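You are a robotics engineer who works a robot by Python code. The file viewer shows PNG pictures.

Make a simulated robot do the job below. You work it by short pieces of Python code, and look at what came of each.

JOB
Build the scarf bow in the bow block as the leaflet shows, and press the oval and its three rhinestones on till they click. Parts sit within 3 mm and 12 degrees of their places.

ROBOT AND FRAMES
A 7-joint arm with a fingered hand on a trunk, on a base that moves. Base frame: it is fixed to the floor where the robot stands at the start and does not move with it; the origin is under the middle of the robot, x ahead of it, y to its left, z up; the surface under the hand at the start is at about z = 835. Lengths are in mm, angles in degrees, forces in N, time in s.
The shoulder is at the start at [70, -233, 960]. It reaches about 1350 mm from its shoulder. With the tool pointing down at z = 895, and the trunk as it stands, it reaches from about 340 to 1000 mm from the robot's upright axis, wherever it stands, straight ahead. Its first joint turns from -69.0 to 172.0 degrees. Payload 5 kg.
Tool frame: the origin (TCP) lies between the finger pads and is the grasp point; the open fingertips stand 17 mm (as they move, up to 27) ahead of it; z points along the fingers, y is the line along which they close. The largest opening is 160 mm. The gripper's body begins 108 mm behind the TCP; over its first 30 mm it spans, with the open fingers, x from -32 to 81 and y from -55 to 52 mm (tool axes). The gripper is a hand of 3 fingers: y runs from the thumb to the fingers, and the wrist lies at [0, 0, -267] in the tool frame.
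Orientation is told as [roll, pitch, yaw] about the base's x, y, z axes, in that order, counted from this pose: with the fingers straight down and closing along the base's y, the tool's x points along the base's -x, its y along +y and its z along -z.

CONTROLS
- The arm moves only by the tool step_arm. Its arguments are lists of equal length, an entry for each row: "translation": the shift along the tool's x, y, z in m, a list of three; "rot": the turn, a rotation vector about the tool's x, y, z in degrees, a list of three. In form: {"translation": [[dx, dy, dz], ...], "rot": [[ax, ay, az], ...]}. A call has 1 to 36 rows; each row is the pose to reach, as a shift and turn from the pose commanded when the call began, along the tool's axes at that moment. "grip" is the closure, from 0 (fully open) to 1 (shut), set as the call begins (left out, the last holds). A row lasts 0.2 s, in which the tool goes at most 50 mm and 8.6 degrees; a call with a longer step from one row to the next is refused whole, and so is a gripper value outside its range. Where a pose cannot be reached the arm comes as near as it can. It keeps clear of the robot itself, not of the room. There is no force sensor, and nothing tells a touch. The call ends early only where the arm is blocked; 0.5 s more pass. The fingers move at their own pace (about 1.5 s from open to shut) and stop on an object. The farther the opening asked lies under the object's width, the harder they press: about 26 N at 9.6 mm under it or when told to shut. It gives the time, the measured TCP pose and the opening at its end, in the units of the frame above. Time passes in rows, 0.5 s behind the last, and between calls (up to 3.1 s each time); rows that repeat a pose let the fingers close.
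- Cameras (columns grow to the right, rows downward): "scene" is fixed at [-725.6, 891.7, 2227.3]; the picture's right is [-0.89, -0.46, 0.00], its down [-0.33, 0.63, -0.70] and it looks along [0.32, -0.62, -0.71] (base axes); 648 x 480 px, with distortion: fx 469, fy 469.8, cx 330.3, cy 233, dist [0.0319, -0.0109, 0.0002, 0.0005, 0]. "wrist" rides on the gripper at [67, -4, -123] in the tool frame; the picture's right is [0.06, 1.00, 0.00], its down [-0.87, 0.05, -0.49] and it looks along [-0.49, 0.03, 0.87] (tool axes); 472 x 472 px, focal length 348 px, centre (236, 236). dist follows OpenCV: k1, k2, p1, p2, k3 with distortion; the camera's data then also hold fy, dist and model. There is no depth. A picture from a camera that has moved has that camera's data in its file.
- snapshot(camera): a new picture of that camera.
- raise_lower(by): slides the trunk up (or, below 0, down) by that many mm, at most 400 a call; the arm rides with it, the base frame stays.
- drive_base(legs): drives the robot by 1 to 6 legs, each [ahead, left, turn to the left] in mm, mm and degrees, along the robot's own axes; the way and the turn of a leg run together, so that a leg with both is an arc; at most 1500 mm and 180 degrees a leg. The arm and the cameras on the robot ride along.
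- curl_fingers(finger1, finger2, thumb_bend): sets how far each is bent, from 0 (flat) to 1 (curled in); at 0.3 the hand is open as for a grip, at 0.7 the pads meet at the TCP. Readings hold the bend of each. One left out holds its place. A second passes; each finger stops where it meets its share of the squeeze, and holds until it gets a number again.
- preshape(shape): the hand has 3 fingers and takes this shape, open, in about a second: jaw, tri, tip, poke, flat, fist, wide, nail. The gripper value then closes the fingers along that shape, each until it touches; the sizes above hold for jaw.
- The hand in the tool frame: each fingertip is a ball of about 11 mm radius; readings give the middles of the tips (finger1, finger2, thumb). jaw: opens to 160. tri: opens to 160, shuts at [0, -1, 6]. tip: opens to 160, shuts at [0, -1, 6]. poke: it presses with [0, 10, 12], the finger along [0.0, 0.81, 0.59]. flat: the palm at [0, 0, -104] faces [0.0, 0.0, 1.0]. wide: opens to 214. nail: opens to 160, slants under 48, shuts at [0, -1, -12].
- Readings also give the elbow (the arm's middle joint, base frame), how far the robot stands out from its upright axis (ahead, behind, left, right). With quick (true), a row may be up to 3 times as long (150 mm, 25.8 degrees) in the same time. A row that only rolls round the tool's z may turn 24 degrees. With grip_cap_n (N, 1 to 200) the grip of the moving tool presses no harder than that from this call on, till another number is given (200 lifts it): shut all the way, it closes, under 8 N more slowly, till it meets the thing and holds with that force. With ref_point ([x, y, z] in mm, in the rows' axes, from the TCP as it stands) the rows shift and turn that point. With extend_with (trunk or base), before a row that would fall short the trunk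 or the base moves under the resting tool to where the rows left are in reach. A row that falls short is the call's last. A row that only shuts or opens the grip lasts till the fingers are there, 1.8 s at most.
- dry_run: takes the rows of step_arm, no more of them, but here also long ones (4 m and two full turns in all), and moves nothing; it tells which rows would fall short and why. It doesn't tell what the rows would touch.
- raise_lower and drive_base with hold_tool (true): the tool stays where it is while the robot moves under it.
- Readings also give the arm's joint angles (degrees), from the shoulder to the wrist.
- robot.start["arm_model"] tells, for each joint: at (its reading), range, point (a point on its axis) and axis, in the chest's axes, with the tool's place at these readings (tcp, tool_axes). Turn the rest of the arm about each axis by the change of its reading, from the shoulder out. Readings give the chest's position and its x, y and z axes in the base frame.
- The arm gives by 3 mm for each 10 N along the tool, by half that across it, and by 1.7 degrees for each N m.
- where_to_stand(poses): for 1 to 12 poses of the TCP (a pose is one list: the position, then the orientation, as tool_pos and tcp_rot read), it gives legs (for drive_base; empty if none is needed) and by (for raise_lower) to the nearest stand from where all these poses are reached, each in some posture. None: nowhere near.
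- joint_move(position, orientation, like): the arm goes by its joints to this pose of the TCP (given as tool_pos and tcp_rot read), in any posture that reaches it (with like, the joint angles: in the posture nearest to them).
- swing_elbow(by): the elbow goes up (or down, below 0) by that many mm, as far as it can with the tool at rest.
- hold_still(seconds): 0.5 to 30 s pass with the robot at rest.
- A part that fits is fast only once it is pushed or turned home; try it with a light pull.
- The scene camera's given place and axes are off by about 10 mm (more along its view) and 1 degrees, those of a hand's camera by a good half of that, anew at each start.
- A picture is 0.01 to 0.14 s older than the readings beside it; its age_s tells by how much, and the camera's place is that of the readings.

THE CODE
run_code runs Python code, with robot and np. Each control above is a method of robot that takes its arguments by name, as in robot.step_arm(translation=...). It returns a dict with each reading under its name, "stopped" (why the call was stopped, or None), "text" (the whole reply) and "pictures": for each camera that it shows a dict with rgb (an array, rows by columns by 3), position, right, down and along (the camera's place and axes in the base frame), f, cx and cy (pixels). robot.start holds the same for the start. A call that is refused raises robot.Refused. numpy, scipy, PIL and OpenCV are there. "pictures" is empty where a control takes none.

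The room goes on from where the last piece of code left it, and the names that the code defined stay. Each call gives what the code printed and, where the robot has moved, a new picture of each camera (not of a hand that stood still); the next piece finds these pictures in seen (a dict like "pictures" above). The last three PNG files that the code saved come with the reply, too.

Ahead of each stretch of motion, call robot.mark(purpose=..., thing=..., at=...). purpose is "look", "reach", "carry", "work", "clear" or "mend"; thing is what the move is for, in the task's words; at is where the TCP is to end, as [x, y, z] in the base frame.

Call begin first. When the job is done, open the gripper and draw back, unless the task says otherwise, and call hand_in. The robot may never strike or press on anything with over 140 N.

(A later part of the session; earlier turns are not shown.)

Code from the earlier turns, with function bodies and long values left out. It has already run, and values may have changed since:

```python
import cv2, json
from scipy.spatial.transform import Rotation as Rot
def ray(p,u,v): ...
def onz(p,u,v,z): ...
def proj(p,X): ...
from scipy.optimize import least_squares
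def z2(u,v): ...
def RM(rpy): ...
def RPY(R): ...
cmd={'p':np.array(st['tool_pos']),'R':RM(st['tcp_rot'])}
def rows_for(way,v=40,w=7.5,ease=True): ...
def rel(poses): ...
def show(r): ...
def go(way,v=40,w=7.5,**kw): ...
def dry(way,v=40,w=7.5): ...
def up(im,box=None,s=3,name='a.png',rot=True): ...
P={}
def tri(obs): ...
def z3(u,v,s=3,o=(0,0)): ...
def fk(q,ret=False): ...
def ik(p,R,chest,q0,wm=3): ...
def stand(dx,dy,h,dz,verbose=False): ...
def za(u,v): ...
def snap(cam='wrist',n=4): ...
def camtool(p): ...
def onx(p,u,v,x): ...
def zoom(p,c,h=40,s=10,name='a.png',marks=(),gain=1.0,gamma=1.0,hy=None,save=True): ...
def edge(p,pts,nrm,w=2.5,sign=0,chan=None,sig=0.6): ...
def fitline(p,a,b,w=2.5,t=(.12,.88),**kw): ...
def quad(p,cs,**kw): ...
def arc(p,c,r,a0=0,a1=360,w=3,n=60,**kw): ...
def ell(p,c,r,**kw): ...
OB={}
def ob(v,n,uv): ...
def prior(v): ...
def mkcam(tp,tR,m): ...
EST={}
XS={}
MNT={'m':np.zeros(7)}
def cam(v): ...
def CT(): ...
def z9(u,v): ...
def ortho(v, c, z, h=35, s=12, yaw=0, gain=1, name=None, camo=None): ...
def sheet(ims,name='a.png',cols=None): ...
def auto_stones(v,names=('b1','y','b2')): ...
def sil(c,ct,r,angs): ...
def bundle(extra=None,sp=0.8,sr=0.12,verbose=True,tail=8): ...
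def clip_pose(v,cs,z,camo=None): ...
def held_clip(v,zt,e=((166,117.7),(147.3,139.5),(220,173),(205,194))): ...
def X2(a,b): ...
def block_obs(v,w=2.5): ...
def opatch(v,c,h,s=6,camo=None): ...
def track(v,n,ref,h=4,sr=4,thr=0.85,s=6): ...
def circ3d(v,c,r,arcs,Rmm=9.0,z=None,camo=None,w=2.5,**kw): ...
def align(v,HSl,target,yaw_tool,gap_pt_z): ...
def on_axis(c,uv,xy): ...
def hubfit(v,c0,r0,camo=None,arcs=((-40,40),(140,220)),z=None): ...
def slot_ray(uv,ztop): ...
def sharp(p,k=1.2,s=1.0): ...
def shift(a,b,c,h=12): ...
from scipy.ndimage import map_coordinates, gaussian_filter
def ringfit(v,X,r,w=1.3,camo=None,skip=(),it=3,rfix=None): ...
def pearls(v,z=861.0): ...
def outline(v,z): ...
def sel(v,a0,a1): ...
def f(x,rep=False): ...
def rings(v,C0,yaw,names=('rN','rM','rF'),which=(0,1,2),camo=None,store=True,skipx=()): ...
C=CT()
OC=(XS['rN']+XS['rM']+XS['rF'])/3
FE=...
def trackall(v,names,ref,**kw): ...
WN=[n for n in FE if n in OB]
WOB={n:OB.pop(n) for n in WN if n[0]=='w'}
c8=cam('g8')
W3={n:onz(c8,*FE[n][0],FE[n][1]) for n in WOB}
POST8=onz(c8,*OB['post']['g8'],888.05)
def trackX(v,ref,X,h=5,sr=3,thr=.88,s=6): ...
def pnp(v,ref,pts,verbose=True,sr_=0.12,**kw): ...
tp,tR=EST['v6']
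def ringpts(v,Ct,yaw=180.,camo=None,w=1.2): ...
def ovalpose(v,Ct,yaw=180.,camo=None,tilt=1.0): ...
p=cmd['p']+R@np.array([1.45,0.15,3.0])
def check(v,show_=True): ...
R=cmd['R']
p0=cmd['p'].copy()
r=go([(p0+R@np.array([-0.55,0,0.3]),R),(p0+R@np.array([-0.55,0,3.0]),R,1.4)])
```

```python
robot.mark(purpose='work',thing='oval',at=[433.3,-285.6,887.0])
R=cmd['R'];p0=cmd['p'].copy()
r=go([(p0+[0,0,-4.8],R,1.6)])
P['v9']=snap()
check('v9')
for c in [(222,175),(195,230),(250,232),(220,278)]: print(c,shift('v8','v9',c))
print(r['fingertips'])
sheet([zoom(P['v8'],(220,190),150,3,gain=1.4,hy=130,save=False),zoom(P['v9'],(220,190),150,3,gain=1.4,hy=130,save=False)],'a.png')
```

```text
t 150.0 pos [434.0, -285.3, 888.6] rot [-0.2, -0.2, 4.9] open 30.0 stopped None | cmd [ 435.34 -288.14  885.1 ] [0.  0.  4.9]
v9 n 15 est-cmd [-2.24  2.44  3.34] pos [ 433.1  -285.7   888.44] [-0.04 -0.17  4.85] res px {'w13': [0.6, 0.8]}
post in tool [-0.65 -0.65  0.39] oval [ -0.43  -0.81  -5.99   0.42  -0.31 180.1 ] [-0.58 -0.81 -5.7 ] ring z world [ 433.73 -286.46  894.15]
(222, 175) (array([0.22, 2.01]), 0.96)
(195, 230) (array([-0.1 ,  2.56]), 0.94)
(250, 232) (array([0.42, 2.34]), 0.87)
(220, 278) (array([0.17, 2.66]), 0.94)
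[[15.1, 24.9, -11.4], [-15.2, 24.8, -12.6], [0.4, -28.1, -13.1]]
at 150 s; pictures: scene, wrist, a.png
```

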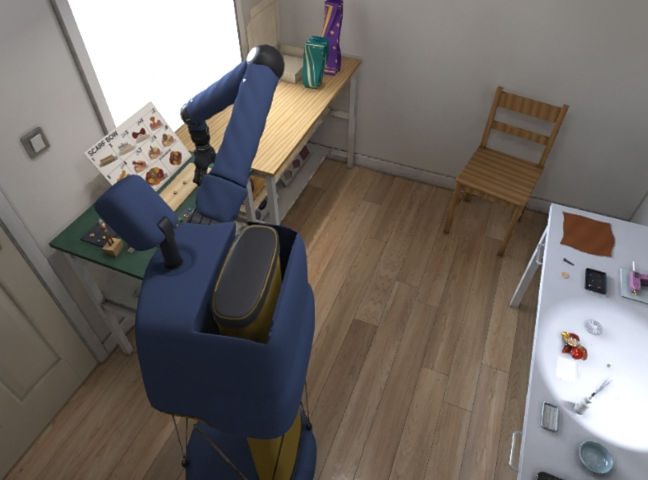

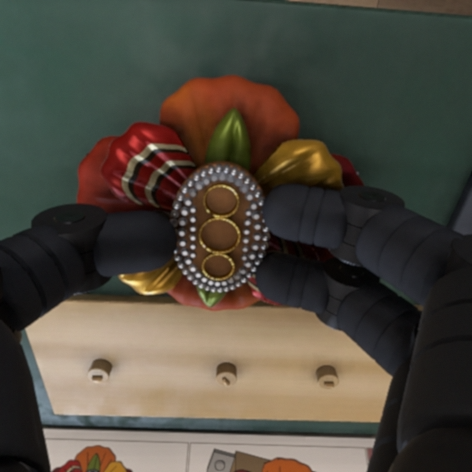

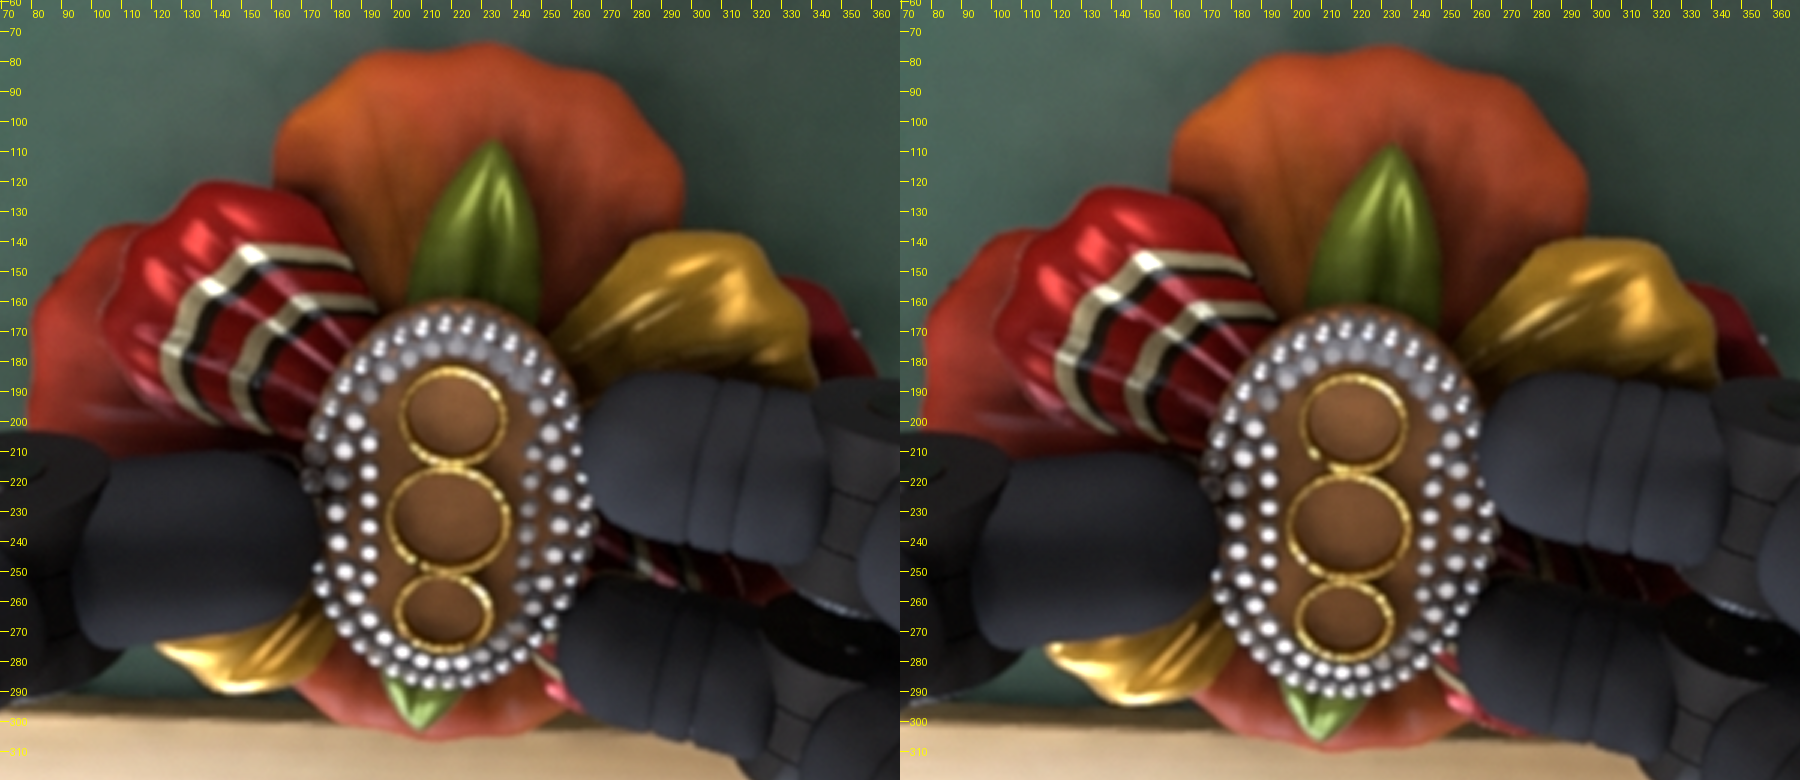

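```python
R=cmd['R'];p0=cmd['p'].copy()
r=go([(p0+[0,0,-3.6],R,1.2)],grip=1.0,grip_cap_n=10)
P['v10']=snap()
check('v10')
for c in [(222,175),(195,230),(250,232),(220,278)]: print(c,shift('v9','v10',c))
print(r['fingertips'])
sheet([zoom(P['v9'],(220,190),150,3,gain=1.4,hy=130,save=False),zoom(P['v10'],(220,190),150,3,gain=1.4,hy=130,save=False)],'a.png')
```

```text
t 151.1 pos [433.4, -286.1, 887.8] rot [-0.2, -0.3, 4.9] open 30.3 stopped None | cmd [ 435.34 -288.14  881.5 ] [0.  0.  4.9]
v10 n 15 est-cmd [-2.07  2.34  6.14] pos [ 433.26 -285.8   887.64] [-0.03 -0.41  4.78] res px {'w7': [0.4, -0.7], 'w10': [-0.3, -0.9], 'w11': [-0.1, 0.5], 'w12': [0.3, 0.7], 'w13': [0.9, 1.2], 'peg': [0.5, 0.3]}
post in tool [-0.5  -0.54 -0.41] oval [ -0.47  -0.69  -6.49   0.03  -1.47 180.16] [-1.13 -0.7  -5.26] ring z world [ 434.42 -286.4   892.9 ]
(222, 175) (array([0.22, 0.88]), 0.93)
(195, 230) (array([0.18, 0.78]), 0.98)
(250, 232) (array([0.34, 0.67]), 0.96)
(220, 278) (array([0.22, 0.16]), 0.95)
[[15.1, 24.9, -11.4], [-15.2, 24.8, -12.6], [0.4, -28.1, -13.1]]
at 151 s; pictures: scene, wrist, a.png
```

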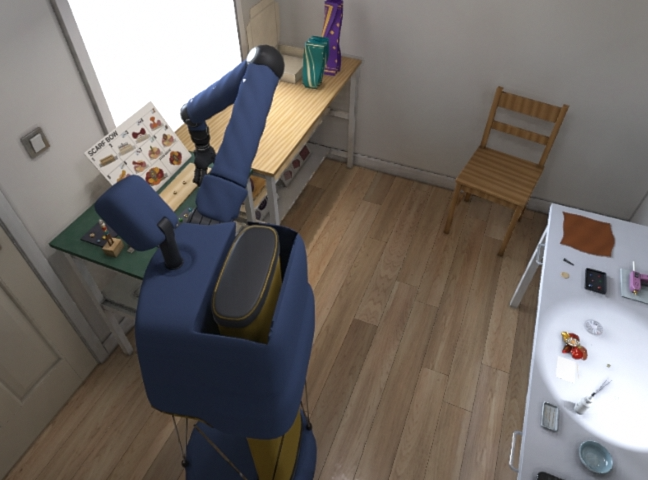

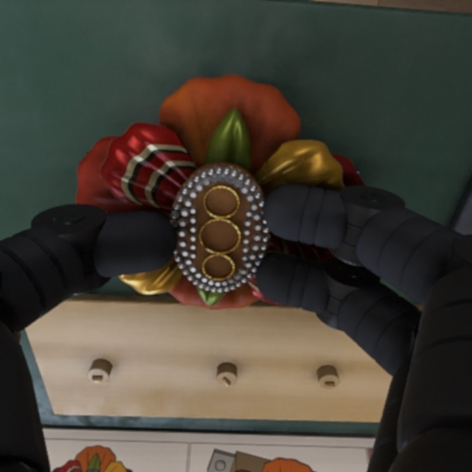

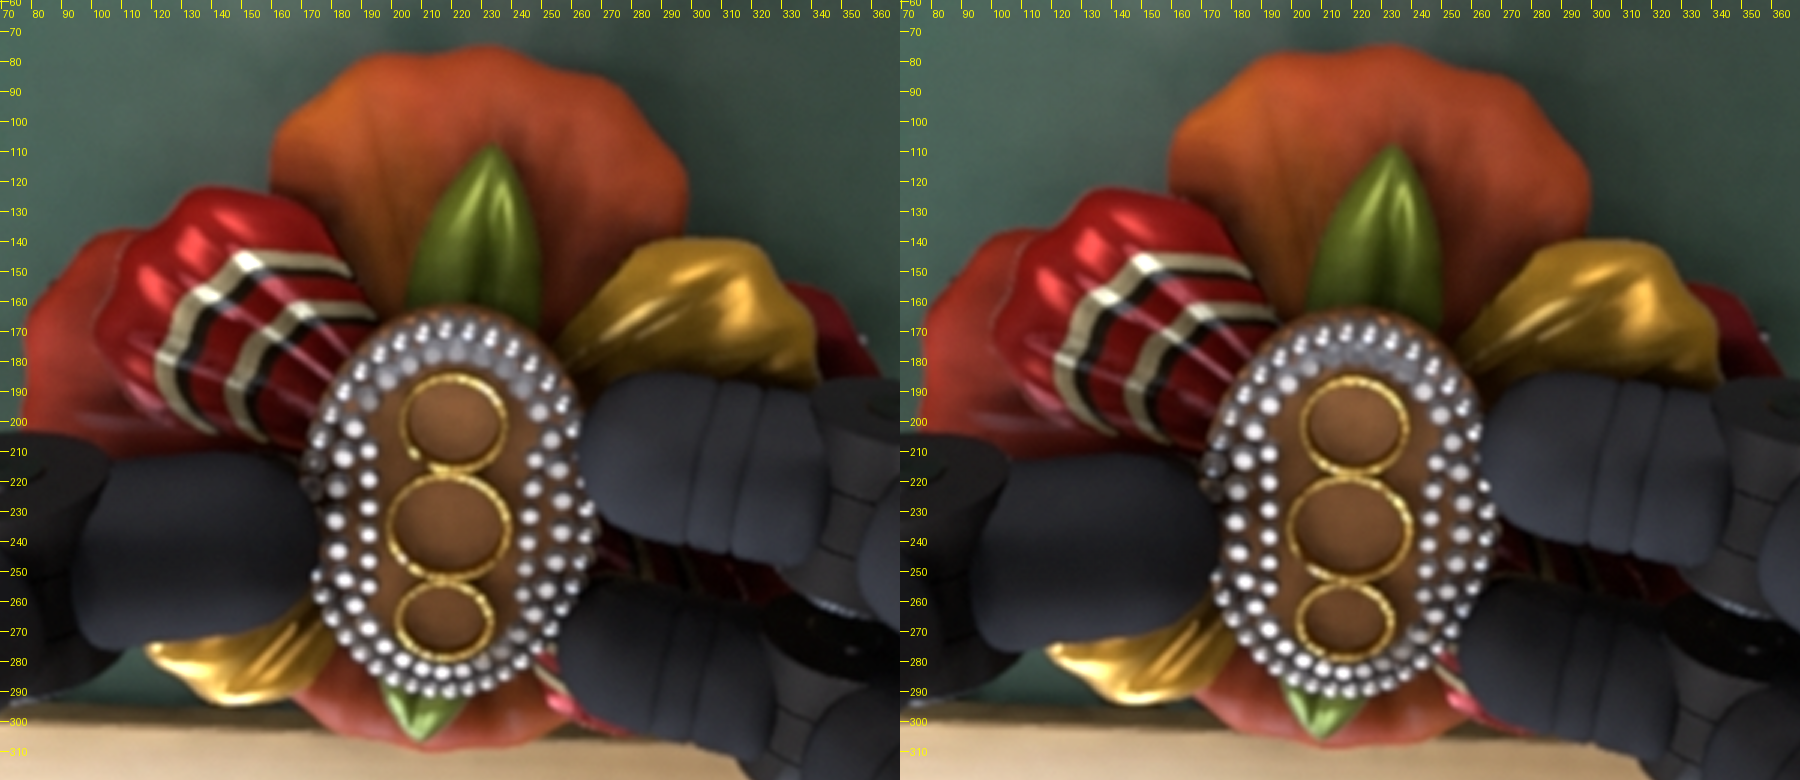

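```python
R=cmd['R'];p0=cmd['p'].copy()
r=go([(p0+[0,0,-3.9],R,1.3)],grip=1.0,grip_cap_n=15)
P['v11']=snap()
check('v11')
for c in [(222,175),(195,230),(250,232),(220,278)]: print(c,shift('v10','v11',c))
print(r['fingertips'])
sheet([zoom(P['v10'],(220,190),150,3,gain=1.4,hy=130,save=False),zoom(P['v11'],(220,190),150,3,gain=1.4,hy=130,save=False)],'a.png')
```

```text
t 151.8 pos [433.2, -286.3, 887.5] rot [-0.2, -0.4, 4.9] open 30.3 stopped None | cmd [ 435.34 -288.14  877.6 ] [0.  0.  4.9]
v11 n 15 est-cmd [-2.14  2.29 10.1 ] pos [ 433.2  -285.84  887.7 ] [-0.13 -0.33  4.76] res px {'w7': [0.1, -0.6], 'w10': [-0.3, -0.7], 'w12': [0.5, 0.6], 'w13': [0.8, 0.9]}
post in tool [-0.56 -0.49 -0.35] oval [ -0.45  -0.68  -6.59   0.46  -0.81 180.12] [-0.84 -0.68 -5.86] ring z world [ 434.06 -286.44  893.57]
(222, 175) (array([ 0.02, -0.19]), 0.96)
(195, 230) (array([-0.02,  0.01]), 1.0)
(250, 232) (array([0.02, 0.07]), 0.99)
(220, 278) (array([-0.06,  0.56]), 0.94)
[[15.1, 24.9, -11.4], [-15.2, 24.8, -12.6], [0.4, -28.1, -13.1]]
at 152 s; pictures: scene, wrist, a.png
```

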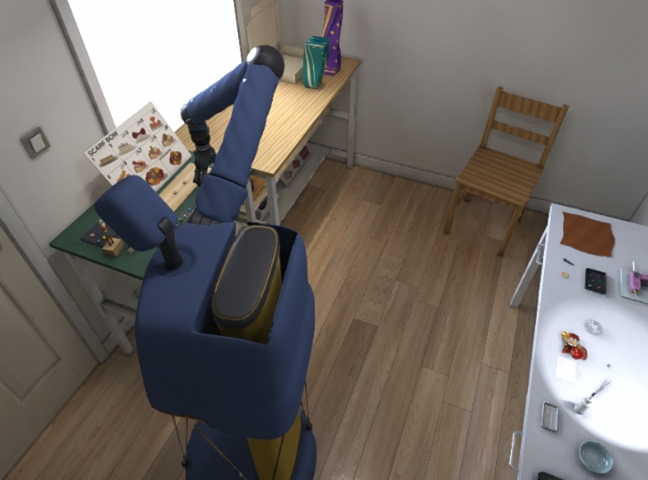

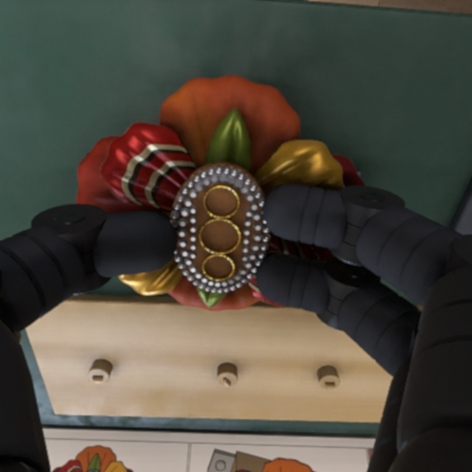

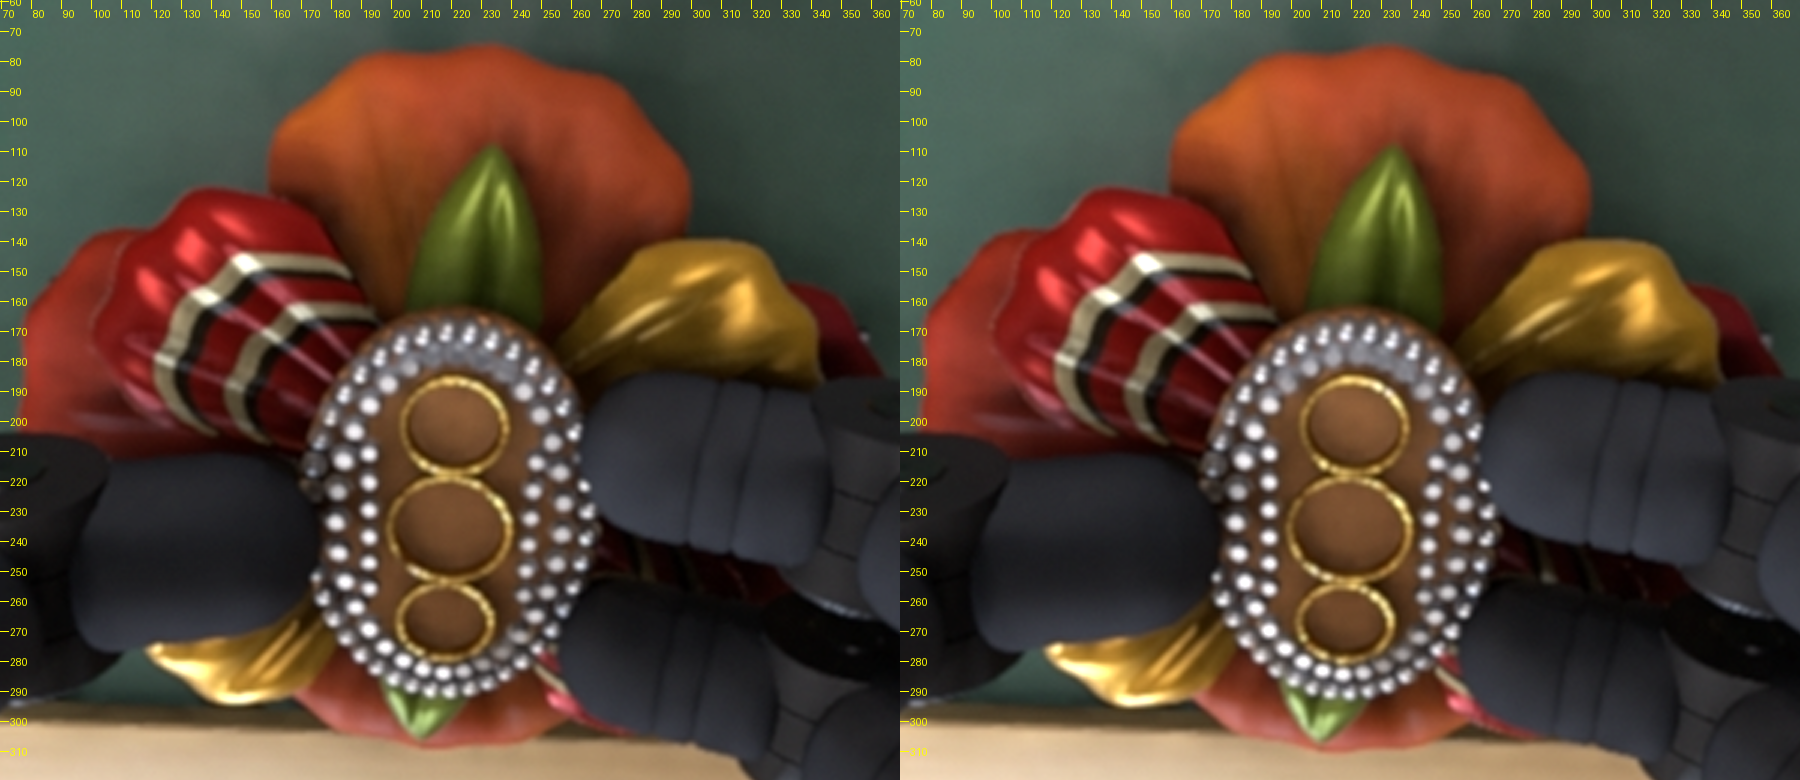

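```python
R=cmd['R'];p0=cmd['p'].copy()
r=go([(np.r_[p0[:2],887.5],R,5),(np.r_[p0[:2],891.2],R,1.3)],grip=1.0,grip_cap_n=6)
P['v12']=snap()
FIX={n:W3[n] for n in ['k1','k2','peg']}
c8=cam('g8')
for n,(uv,z) in {'f1':((60,402),842),'f2':((216,440),862),'f3':((188,432),856),'f4':((376,12),839),'f5':((450,215),842),'f6':((97,462),875)}.items(): FIX[n]=onz(c8,*uv,z)
for v in ['v8','v11','v12']:
    uv=pnp(v,'g8',FIX,h=7);tp,tR=EST[v];o=ovalpose(v,[-0.3,-0.9,-5.2]);print('   ',list(uv),'oval',o,tp+tR@o[:3])
for c in [(222,175),(195,230),(250,232),(220,278),(155,150),(232,115),(300,150),(230,80),(95,150)]: print(c,shift('v11','v12',c),shift('v8','v12',c))
print(r['fingertips'])
sheet([zoom(P['v11'],(220,190),150,3,gain=1.4,hy=130,save=False),zoom(P['v12'],(220,190),150,3,gain=1.4,hy=130,save=False)],'a.png')
```

```text
t 153.3 pos [433.2, -285.8, 893.6] rot [-0.1, -0.1, 4.9] open 29.0 stopped None | cmd [ 435.34 -288.14  891.2 ] [0.  0.  4.9]
v8 n 7 est-cmd [-2.4  -1.04  0.91] pos [ 432.94 -289.18  890.81] [ 0.49 -0.46  5.79] res px {'k1': [1.5, 0.3], 'k2': [0.7, 0.3], 'peg': [1.1, -0.2], 'f1': [-0.8, -0.3], 'f4': [-0.6, -0.1]}
    ['k1', 'k2', 'peg', 'f1', 'f2', 'f3', 'f4'] oval [ -0.2   -0.95  -4.38   0.98  -0.58 180.15] [ 433.2  -290.15  895.18]
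v11 n 6 est-cmd [-1.94  1.85  9.5 ] pos [ 433.39 -286.29  887.1 ] [-0.21 -0.53  4.91] res px {}
    ['k1', 'k2', 'peg', 'f1', 'f2', 'f3'] oval [ -0.45  -0.68  -6.58   0.45  -0.83 180.11] [ 433.84 -286.91  893.69]
v12 n 6 est-cmd [-2.51  2.77  1.67] pos [ 432.83 -285.37  892.87] [-0.07 -0.21  4.9 ] res px {}
    ['k1', 'k2', 'peg', 'f1', 'f2', 'f3'] oval [ -0.43  -0.75  -5.8   -0.23  -0.29 180.15] [ 433.3  -286.07  898.68]
(222, 175) (array([-0.1, -1. ]), 0.98) (array([0.31, 1.86]), 0.95)
(195, 230) (array([-0.05, -0.83]), 0.99) (array([0.03, 2.54]), 0.95)
(250, 232) (array([-0.15, -1.1 ]), 0.99) (array([0.57, 2.  ]), 0.88)
(220, 278) (array([-0.02, -0.89]), 0.97) (array([0.24, 2.44]), 0.9)
(155, 150) (array([ 0.02, -0.75]), 0.99) (array([-1.65,  2.15]), 0.98)
(232, 115) (array([-0.64, -0.19]), 0.97) (array([-0.28,  0.92]), 0.99)
(300, 150) (array([-1.24, -1.06]), 0.99) (array([0.88, 1.93]), 0.98)
(230, 80) (array([-0.76,  0.3 ]), 0.99) (array([-0.67,  0.94]), 0.99)
(95, 150) (array([-0.14, -0.2 ]), 0.97) (array([-2.99,  3.04]), 0.92)
[[14.7, 24.7, -11.1], [-15.7, 24.9, -11.3], [0.4, -28.1, -13.1]]
at 153 s; pictures: scene, wrist, a.png
```

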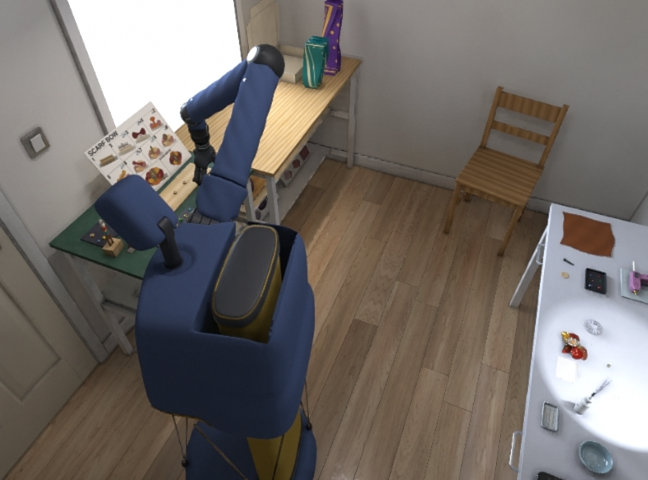

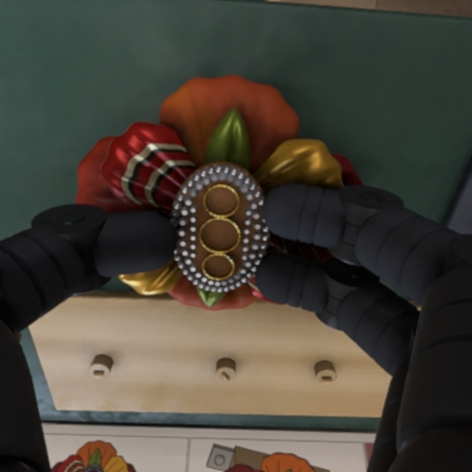

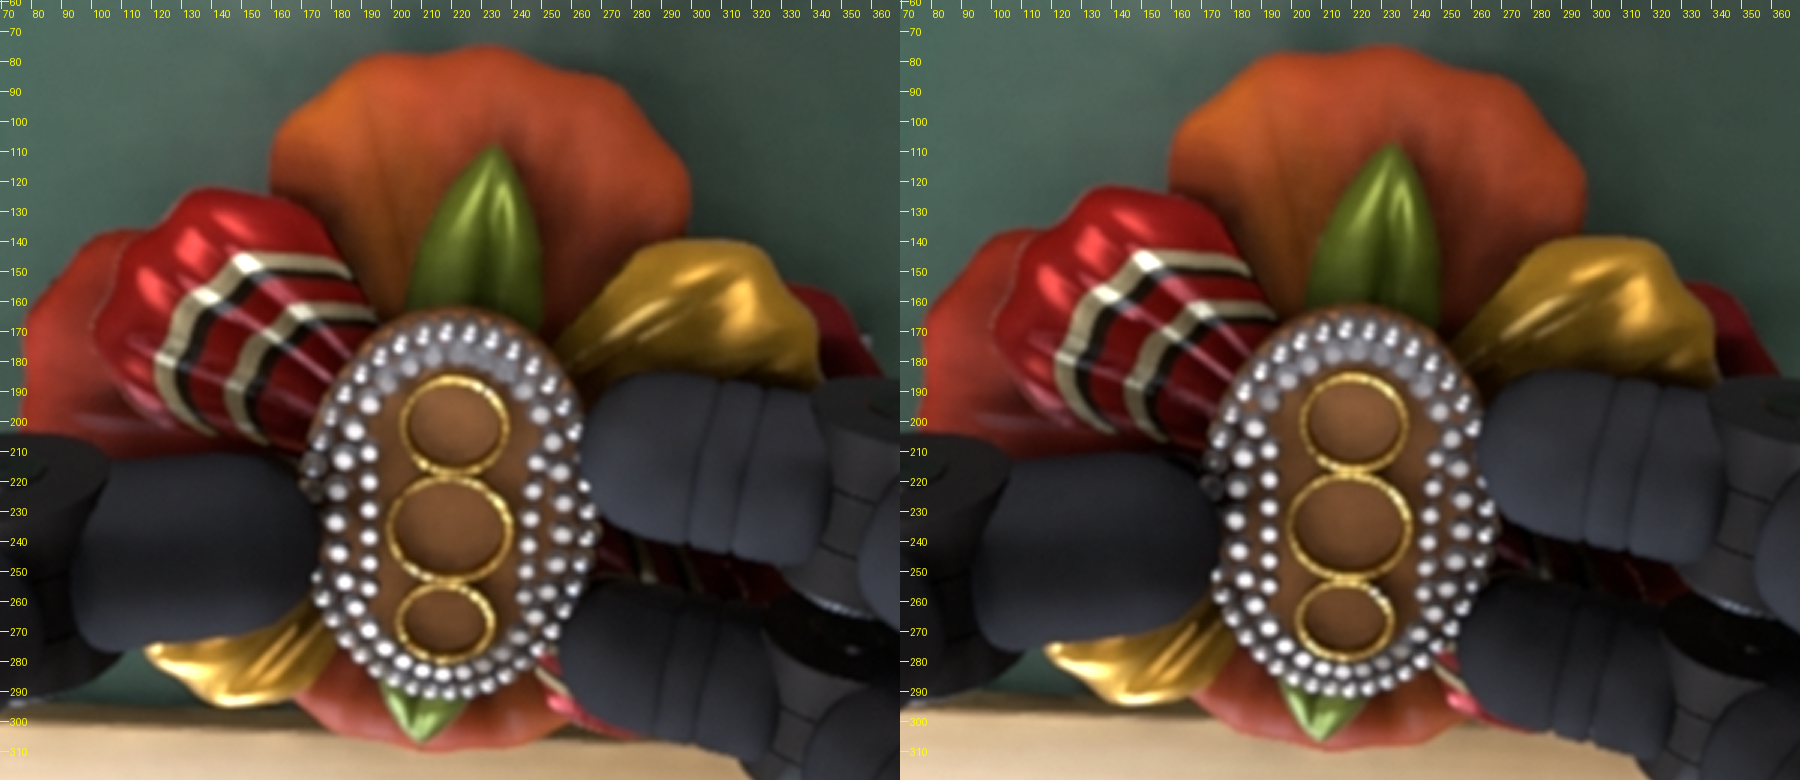

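```python
FIX.pop('f4');FIX.pop('f5',None)
R=cmd['R'];p0=cmd['p'].copy()
r=go([(np.r_[p0[:2],885.6],R,1.9)])
P['v13']=snap()
for v in ['v9','v13']:
    uv=pnp(v,'g8',FIX,h=7);tp,tR=EST[v];o=ovalpose(v,[-0.3,-0.9,-5.2]);print('   ',list(uv),'oval',o,tp+tR@o[:3])
for c in [(222,175),(220,278),(155,150),(232,115),(300,150),(230,80),(95,150),(100,372),(226,374),(328,377)]: print(c,shift('v9','v13',c))
```

```text
t 154.1 pos [432.7, -287.1, 888.8] rot [-0.1, -0.1, 4.9] open 28.9 stopped None | cmd [ 435.34 -288.14  885.6 ] [0.  0.  4.9]
v9 n 6 est-cmd [-2.18  2.46  2.79] pos [ 433.15 -285.68  887.88] [-0.14 -0.39  4.88] res px {}
    ['k1', 'k2', 'peg', 'f1', 'f2', 'f3'] oval [ -0.42  -0.81  -6.     0.46  -0.34 180.11] [ 433.6  -286.44  893.89]
v13 n 6 est-cmd [-2.42  2.07  2.49] pos [ 432.92 -286.07  888.09] [-0.05 -0.31  4.9 ] res px {'f3': [-0.0, 0.5]}
    ['k1', 'k2', 'peg', 'f1', 'f2', 'f3'] oval [ -0.42  -0.8   -5.93   0.12   0.15 180.18] [ 433.37 -286.83  894.02]
(222, 175) (array([-0.01, -0.31]), 0.97)
(220, 278) (array([-0.02,  0.18]), 0.97)
(155, 150) (array([-0.02, -0.23]), 0.99)
(232, 115) (array([-0.16, -0.21]), 0.99)
(300, 150) (array([-0.66, -0.16]), 0.98)
(230, 80) (array([ 0.1, -0. ]), 1.0)
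(95, 150) (array([0.07, 0.08]), 0.98)
(100, 372) (array([0.31, 0.38]), 0.98)
(226, 374) (array([0.22, 0.28]), 0.99)
(328, 377) (array([0.24, 0.18]), 0.99)
at 154 s; pictures: scene, wrist
```

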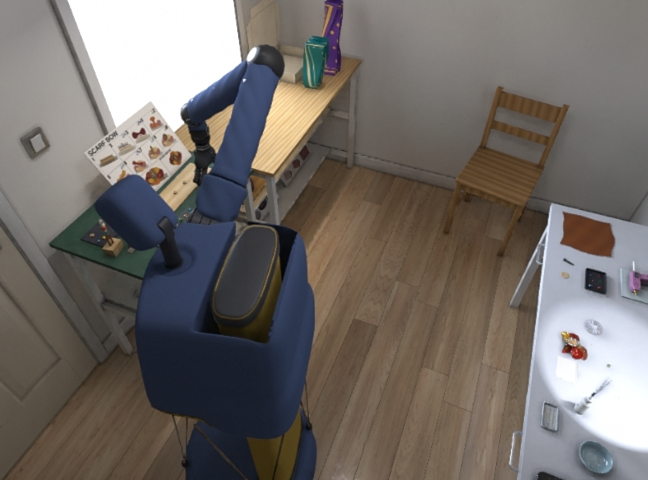

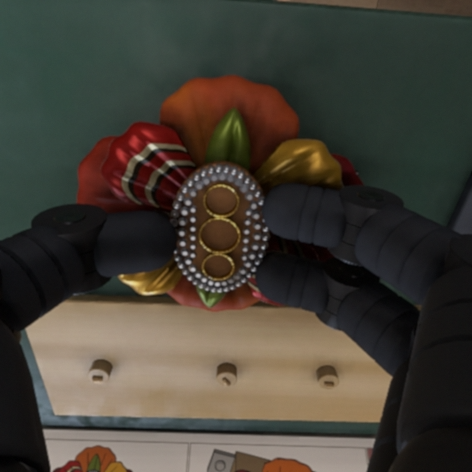

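```python
C=CT()
up(np.clip(P['g3']['rgb']*2.0,0,255).astype(np.uint8),None,3,'a.png',rot=False)
ims=[]
for v in ['v2','g2','c2']:
    ims.append(zoom(P[v],(158,222),28,10,gain=2.6,save=False) if v!='v2' else zoom(P[v],(140,222),28,10,gain=2.6,save=False))
for v in ['v2','g2','c2']:
    ims.append(zoom(P[v],(278,258),28,10,gain=2.6,save=False) if v!='v2' else zoom(P[v],(296,258),28,10,gain=2.6,save=False))
sheet(ims,'b.png',3)
for v in ['v2','g2','c2','g3']: print(v,P[v]['tips'].tolist())
print([ (j['range']) for j in robot.start['arm_model']['joints']] if 'joints' in robot.start['arm_model'] else robot.start['arm_model'])
print(P['v2']['q'],P['v13']['q'])
```

```text
v2 [[15.2, 33.2, -11.7], [-15.1, 32.7, -12.2], [0.9, -35.0, -12.1]]
g2 [[14.9, 24.8, -10.9], [-15.1, 24.7, -11.7], [-0.3, -26.5, -14.5]]
c2 [[14.1, 26.4, -12.0], [-15.2, 26.2, -11.4], [0.0, -28.6, -12.7]]
g3 [[14.8, 11.8, -10.7], [-15.4, 12.6, -10.6], [0.1, -17.1, -13.0]]
{'at': [4.63, 141.81, 1.99, 102.3, -83.75, 51.68, 14.06], 'range': [[-66.0, 170.0], [-23.0, 147.0], [-147.0, 147.0], [2.0, 144.0], [-84.0, 84.0], [-115.0, 115.0], [-172.0, 172.0]], 'point': [[68.1, -140.4, 1.4], [68.1, -228.3, 1.8], [57.1, -331.8, 134.3], [69.1, -572.2, 447.4], [492.6, -527.6, 449.2], [510.7, -599.8, 391.5], [510.9, -600.3, 336.5]], 'axis': [[0.0, -1.0, 0.0051], [-0.9966, -0.0004, -0.0827], [-0.065, -0.6142, 0.7865], [-0.0856, 0.7886, 0.6089], [0.1484, -0.5942, 0.7905], [0.97, 0.243, 0.0006], [0.0029, -0.0092, -1.0]], 'slides': [False, False, False, False, False, False, False], 'tcp': [511.5, -602.3, 124.8], 'tool_axes': [[-1.0, -0.0001, -0.0029], [-0.0001, 1.0, -0.0092], [0.0029, -0.0092, -1.0]]}
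[-43.5, 134.9, 18.4, 110.5, -48.0, 17.4, 63.8] [20.3, 127.2, -57.3, 115.7, -47.2, 18.1, 21.5]
at 154 s; pictures: a.png, b.png
```

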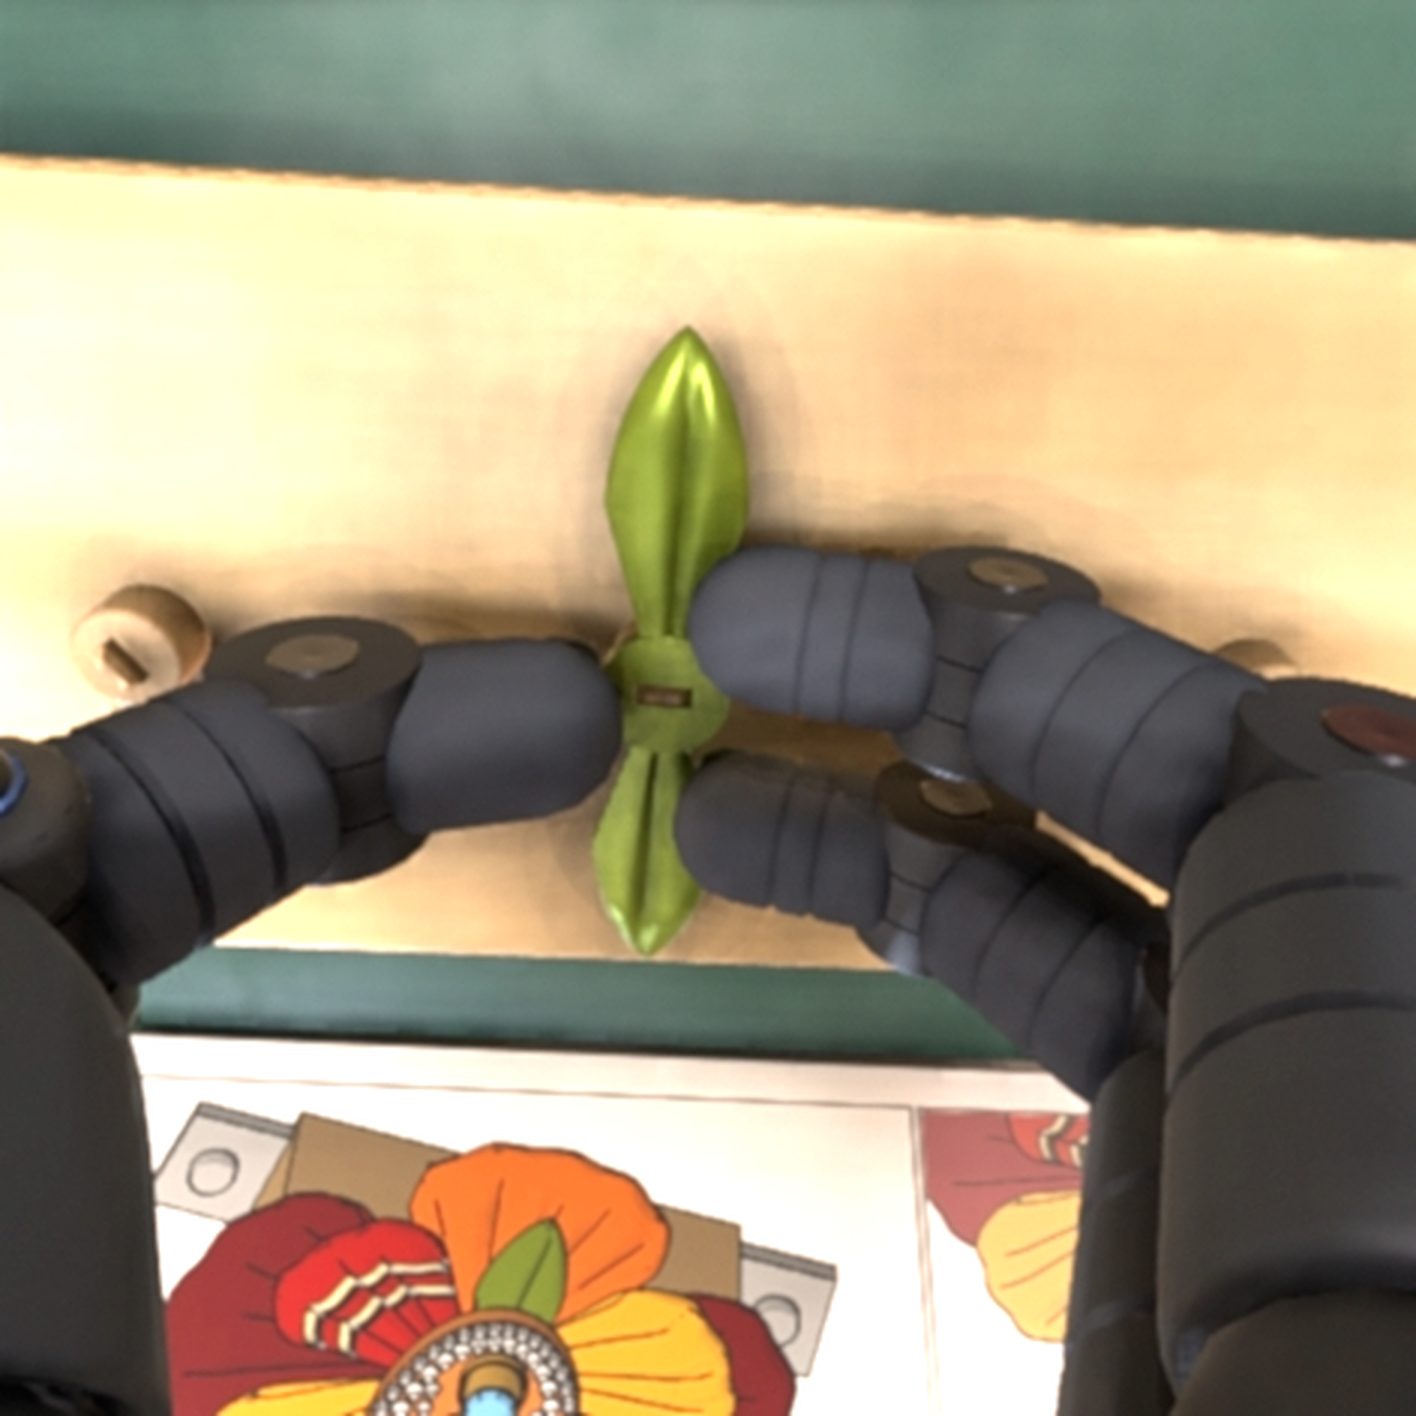

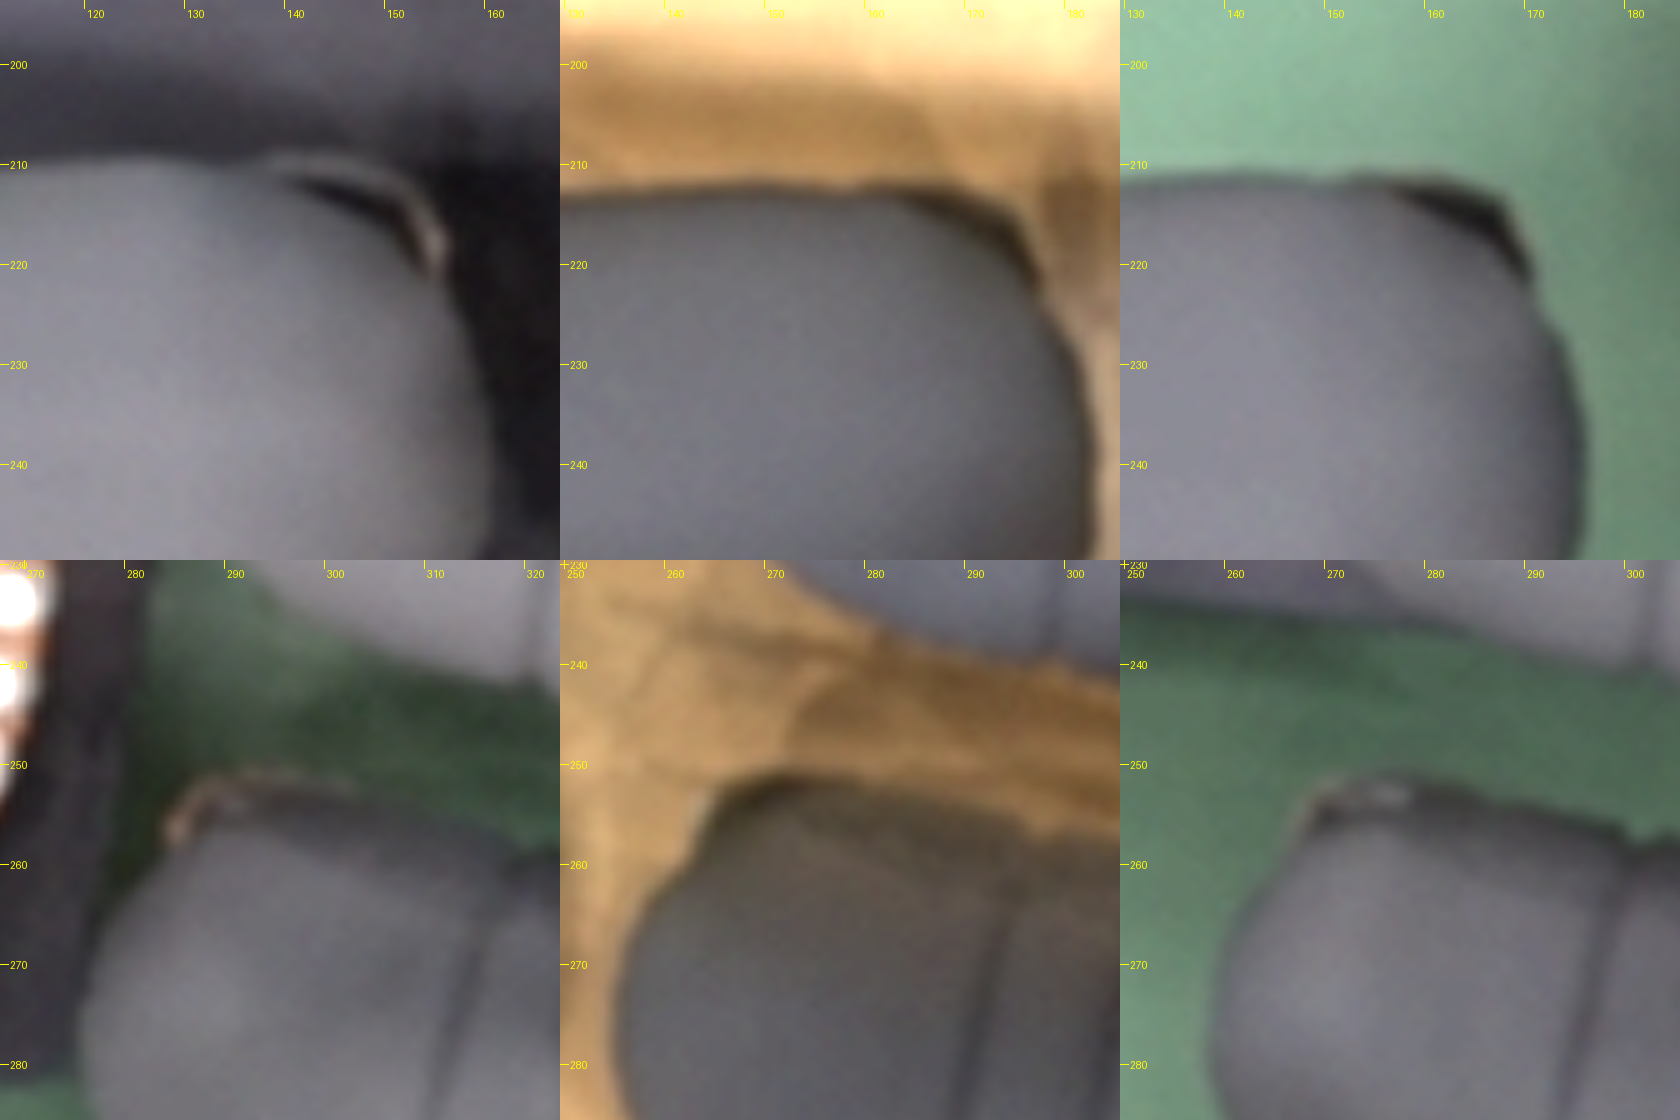

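```python
def onxp(uv,x):
    o,d=ray(C,*uv);return o+d*(x-o[0])/d[0]
print('thumb nail corner',[onz(C,174.5,214,z) for z in(0.6,-0.6)],'f2 nail corner',[onz(C,266,253,z) for z in (0,-1.5)])
print('thumb DIP',onxp(z3(312,652),13),'PIP',onxp(z3(-20,780),14))
print('f1 DIP',onxp(z3(1006,572),26),'PIP',onxp(z3(1385,732),27),'f2 DIP',onxp(z3(953,797),-4))
# capsule model in the tool frame for an opening w
def hand(w):
    s=(w-5)/2;caps=[]
    T=[(0,-17-s,-13),(0,-43-.85*s,-21),(0,-66-.6*s,-48),(0,-40,-125)]
    for a,b,r in zip(T,T[1:],(12.5,14,15)): caps.append((a,b,r,'thumb'))
    for x in(15,-15):
        F=[(x,12+s,-11.5),(x,39+.85*s,-20),(x,64+.6*s,-46),(x,40,-125)]
        for a,b,r in zip(F,F[1:],(10.5,12,14)): caps.append((a,b,r,'f1' if x>0 else 'f2'))
    for y in(-10,10): caps.append(((20,y,-123),(68,y,-123),15,'cam'))
    caps.append(((0,0,-140),(0,0,-250),55,'palm'))
    return caps
from matplotlib.path import Path as MP
def polyd(q,poly):
    poly=np.array(poly);d=1e9
    for a,b in zip(poly,np.roll(poly,-1,0)):
        t=np.clip((q-a)@(b-a)/((b-a)@(b-a)),0,1);d=np.minimum(d,np.linalg.norm(q-(a+t[:,None]*(b-a)),axis=1))
    return np.where(MP(poly).contains_points(q),0,d)
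HB=[XS[k][:2] for k in('pb1','pb2','pb3','pb4')]
def clear(p,R,w=22,present=(),det=False):
    out={}
    for a,b,r,nm in hand(w):
        Q=p+(np.array(a)+np.linspace(0,1,14)[:,None]*(np.array(b)-np.array(a)))@R.T
        def cyl(c,rad,top): return (np.hypot(np.maximum(np.linalg.norm(Q[:,:2]-c[:2],axis=1)-rad,0),np.maximum(Q[:,2]-top,0))-r).min()
        ds={'block':(np.hypot(polyd(Q[:,:2],HB),np.maximum(Q[:,2]-876,0))-r).min(),'pin':cyl(np.array([561,168]),10,1005),
            'peg':min(cyl(OC,7.7,853),cyl(OC,4,857.5))}
        ds['leaflet']=(np.hypot(np.maximum(Q[:,1]+22,0),np.maximum((637+.577*(Q[:,2]-841)-Q[:,0])*.866,0))-r).min()
        for n in present: ds[n]=min(cyl(XS[n],7.5 if n=='y' else 6,850.2),cyl(XS[n],4.5 if n=='y' else 3.5,853))
        for k,d in ds.items():
            if k not in out or d<out[k][0]: out[k]=(round(float(d),1),nm)
    return out
for n,pres,ys in [('b2',('y','b1'),(25,30,35,40,45)),('y',('b1',),(15,20,25,30,35)),('b1',(),(-25,-15,-5,5,15))]:
    for yw in ys:
        R=RM([0,0,yw]);p=np.r_[XS[n][:2],844.8]-R@np.array([8,0,0]);print(n,yw,clear(p,R,22,pres))
```

```text
thumb nail corner [array([  5.08, -19.48,   0.6 ]), array([  5.68, -19.29,  -0.6 ])] f2 nail corner [array([-11.25,  19.9 ,   0.  ]), array([-10.31,  19.67,  -1.5 ])]
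thumb DIP [ 13.   -40.51 -20.47] PIP [ 14.   -60.06 -50.2 ]
f1 DIP [ 26.    38.33 -16.97] PIP [ 27.    61.78 -52.08] f2 DIP [ -4.    37.2  -18.65]
Traceback (most recent call last):
  File "code133", line 18, in <module>
    from matplotlib.path import Path as MP
ModuleNotFoundError: No module named 'matplotlib'
at 154 s; pictures: none, as the robot has not moved
```

```python
def hand(w):
    s=(w-5)/2;caps=[]
    T=[(0,-17-s,-13),(0,-41-.9*s,-21),(0,-61-.7*s,-50),(0,-40,-125)]
    for a,b,r in zip(T,T[1:],(12.5,14,15)): caps.append((a,b,r,'thumb'))
    for x in(15,-15):
        F=[(x,12+s,-11.5),(x,38+.9*s,-18),(x,62+.7*s,-51),(x,40,-125)]
        for a,b,r in zip(F,F[1:],(10.5,12,14)): caps.append((a,b,r,'f1' if x>0 else 'f2'))
    for y in(-10,10): caps.append(((20,y,-123),(68,y,-123),15,'cam'))
    caps.append(((0,0,-160),(0,0,-250),55,'palm'))
    return caps
def polyd(q,poly):
    poly=np.array(poly);d=1e9;sg=[]
    for a,b in zip(poly,np.roll(poly,-1,0)):
        t=np.clip((q-a)@(b-a)/((b-a)@(b-a)),0,1);d=np.minimum(d,np.linalg.norm(q-(a+t[:,None]*(b-a)),axis=1));sg.append(np.sign((b-a)[0]*(q-a)[:,1]-(b-a)[1]*(q-a)[:,0]))
    return np.where(np.abs(np.sum(sg,0))==len(poly),0,d)
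HB=[XS[k][:2] for k in('pb1','pb2','pb3','pb4')]
def clear(p,R,w=22,present=()):
    out={}
    for a,b,r,nm in hand(w):
        Q=p+(np.array(a)+np.linspace(0,1,14)[:,None]*(np.array(b)-np.array(a)))@R.T
        def cyl(c,rad,top): return (np.hypot(np.maximum(np.linalg.norm(Q[:,:2]-c[:2],axis=1)-rad,0),np.maximum(Q[:,2]-top,0))-r).min()
        ds={'block':(np.hypot(polyd(Q[:,:2],HB),np.maximum(Q[:,2]-876,0))-r).min(),'pin':cyl(np.array([561,168]),10,1005),
            'peg':min(cyl(OC,7.7,853),cyl(OC,4,857.5))}
        ds['leaflet']=(np.hypot(np.maximum(Q[:,1]+22,0),np.maximum((637+.577*(Q[:,2]-841)-Q[:,0])*.866,0))-r).min()
        for n in present: ds[n]=min(cyl(XS[n],7.5 if n=='y' else 6,850.2),cyl(XS[n],4.5 if n=='y' else 3.5,853))
        for k,d in ds.items():
            if k not in out or d<out[k][0]: out[k]=(round(float(d),1),nm)
    return out
for n,pres,ys in [('b2',('y','b1'),(25,30,35,40,45,50)),('y',('b1',),(15,20,25,30,35,40)),('b1',(),(-25,-15,-5,5,15))]:
    for yw in ys:
        R=RM([0,0,yw]);p=np.r_[XS[n][:2],844.8]-R@np.array([8,0,0]);print(n,yw,clear(p,R,20,pres))
# hairpin position check and the stones' side view
ca,cb=cam('hi'),cam('c1')
print('pin top',tri([(ca,(58.5,238.5)),(cb,((1855-944)/2,171/2))]),'teal',tri([(ca,(78,223.5)),(cb,((1753-944)/2,168/2))]))
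sheet([zoom(P['v2'],(65,22),22,16,gain=2.2,save=False),zoom(P['v4'],(77,22),22,16,gain=2.2,save=False)],'a.png')
sheet([zoom(P['g3'],(163,448),22,16,gain=2.0,save=False),zoom(P['g1'],(160,436),30,12,gain=2.0,save=False)],'b.png')
```

```text
b2 25 {'block': (26.6, 'f1'), 'pin': (-1.7, 'cam'), 'peg': (9.1, 'thumb'), 'leaflet': (122.6, 'thumb'), 'y': (3.9, 'thumb'), 'b1': (40.6, 'thumb')}
b2 30 {'block': (21.8, 'f1'), 'pin': (2.5, 'cam'), 'peg': (6.8, 'thumb'), 'leaflet': (125.9, 'thumb'), 'y': (5.6, 'thumb'), 'b1': (44.6, 'thumb')}
b2 35 {'block': (17.3, 'f1'), 'pin': (7.3, 'cam'), 'peg': (4.5, 'thumb'), 'leaflet': (129.6, 'thumb'), 'y': (7.4, 'thumb'), 'b1': (48.7, 'thumb')}
b2 40 {'block': (12.9, 'f1'), 'pin': (12.3, 'cam'), 'peg': (2.1, 'thumb'), 'leaflet': (133.7, 'thumb'), 'y': (9.1, 'thumb'), 'b1': (52.7, 'thumb')}
b2 45 {'block': (8.9, 'f1'), 'pin': (17.5, 'cam'), 'peg': (-0.0, 'thumb'), 'leaflet': (138.1, 'thumb'), 'y': (10.8, 'thumb'), 'b1': (56.7, 'thumb')}
b2 50 {'block': (5.2, 'f1'), 'pin': (19.3, 'palm'), 'peg': (-2.1, 'thumb'), 'leaflet': (142.8, 'thumb'), 'y': (12.5, 'thumb'), 'b1': (59.7, 'thumb')}
y 15 {'block': (26.3, 'f1'), 'pin': (4.8, 'cam'), 'peg': (16.0, 'f2'), 'leaflet': (93.0, 'thumb'), 'b1': (20.2, 'thumb')}
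y 20 {'block': (21.5, 'f1'), 'pin': (9.8, 'cam'), 'peg': (18.6, 'f2'), 'leaflet': (95.2, 'thumb'), 'b1': (23.8, 'thumb')}
y 25 {'block': (16.8, 'f1'), 'pin': (15.0, 'cam'), 'peg': (21.2, 'f2'), 'leaflet': (98.1, 'thumb'), 'b1': (26.8, 'thumb')}
y 30 {'block': (12.2, 'f1'), 'pin': (18.4, 'palm'), 'peg': (22.8, 'thumb'), 'leaflet': (101.4, 'thumb'), 'b1': (29.6, 'thumb')}
y 35 {'block': (7.8, 'f1'), 'pin': (18.0, 'palm'), 'peg': (20.5, 'thumb'), 'leaflet': (105.1, 'thumb'), 'b1': (32.1, 'thumb')}
y 40 {'block': (3.6, 'f1'), 'pin': (13.4, 'f1'), 'peg': (18.4, 'thumb'), 'leaflet': (109.1, 'thumb'), 'b1': (34.5, 'thumb')}
b1 -25 {'block': (33.9, 'f1'), 'pin': (11.7, 'cam'), 'peg': (21.1, 'f2'), 'leaflet': (67.1, 'thumb')}
b1 -15 {'block': (26.0, 'f1'), 'pin': (20.0, 'cam'), 'peg': (21.5, 'f2'), 'leaflet': (58.3, 'thumb')}
b1 -5 {'block': (17.7, 'f1'), 'pin': (29.9, 'cam'), 'peg': (24.8, 'f2'), 'leaflet': (51.4, 'thumb')}
b1 5 {'block': (8.5, 'f1'), 'pin': (22.3, 'f1'), 'peg': (30.3, 'f2'), 'leaflet': (47.2, 'thumb')}
b1 15 {'block': (-0.4, 'f1'), 'pin': (11.5, 'f1'), 'peg': (37.4, 'f2'), 'leaflet': (46.4, 'thumb')}
pin top (array([558.74, 174.27, 993.77]), [array([0.04, 0.14]), array([-0.08, -0.31])]) teal (array([558.89, 173.77, 937.06]), [array([0.02, 0.07]), array([-0.04, -0.15])])
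at 154 s; pictures: a.png, b.png
```

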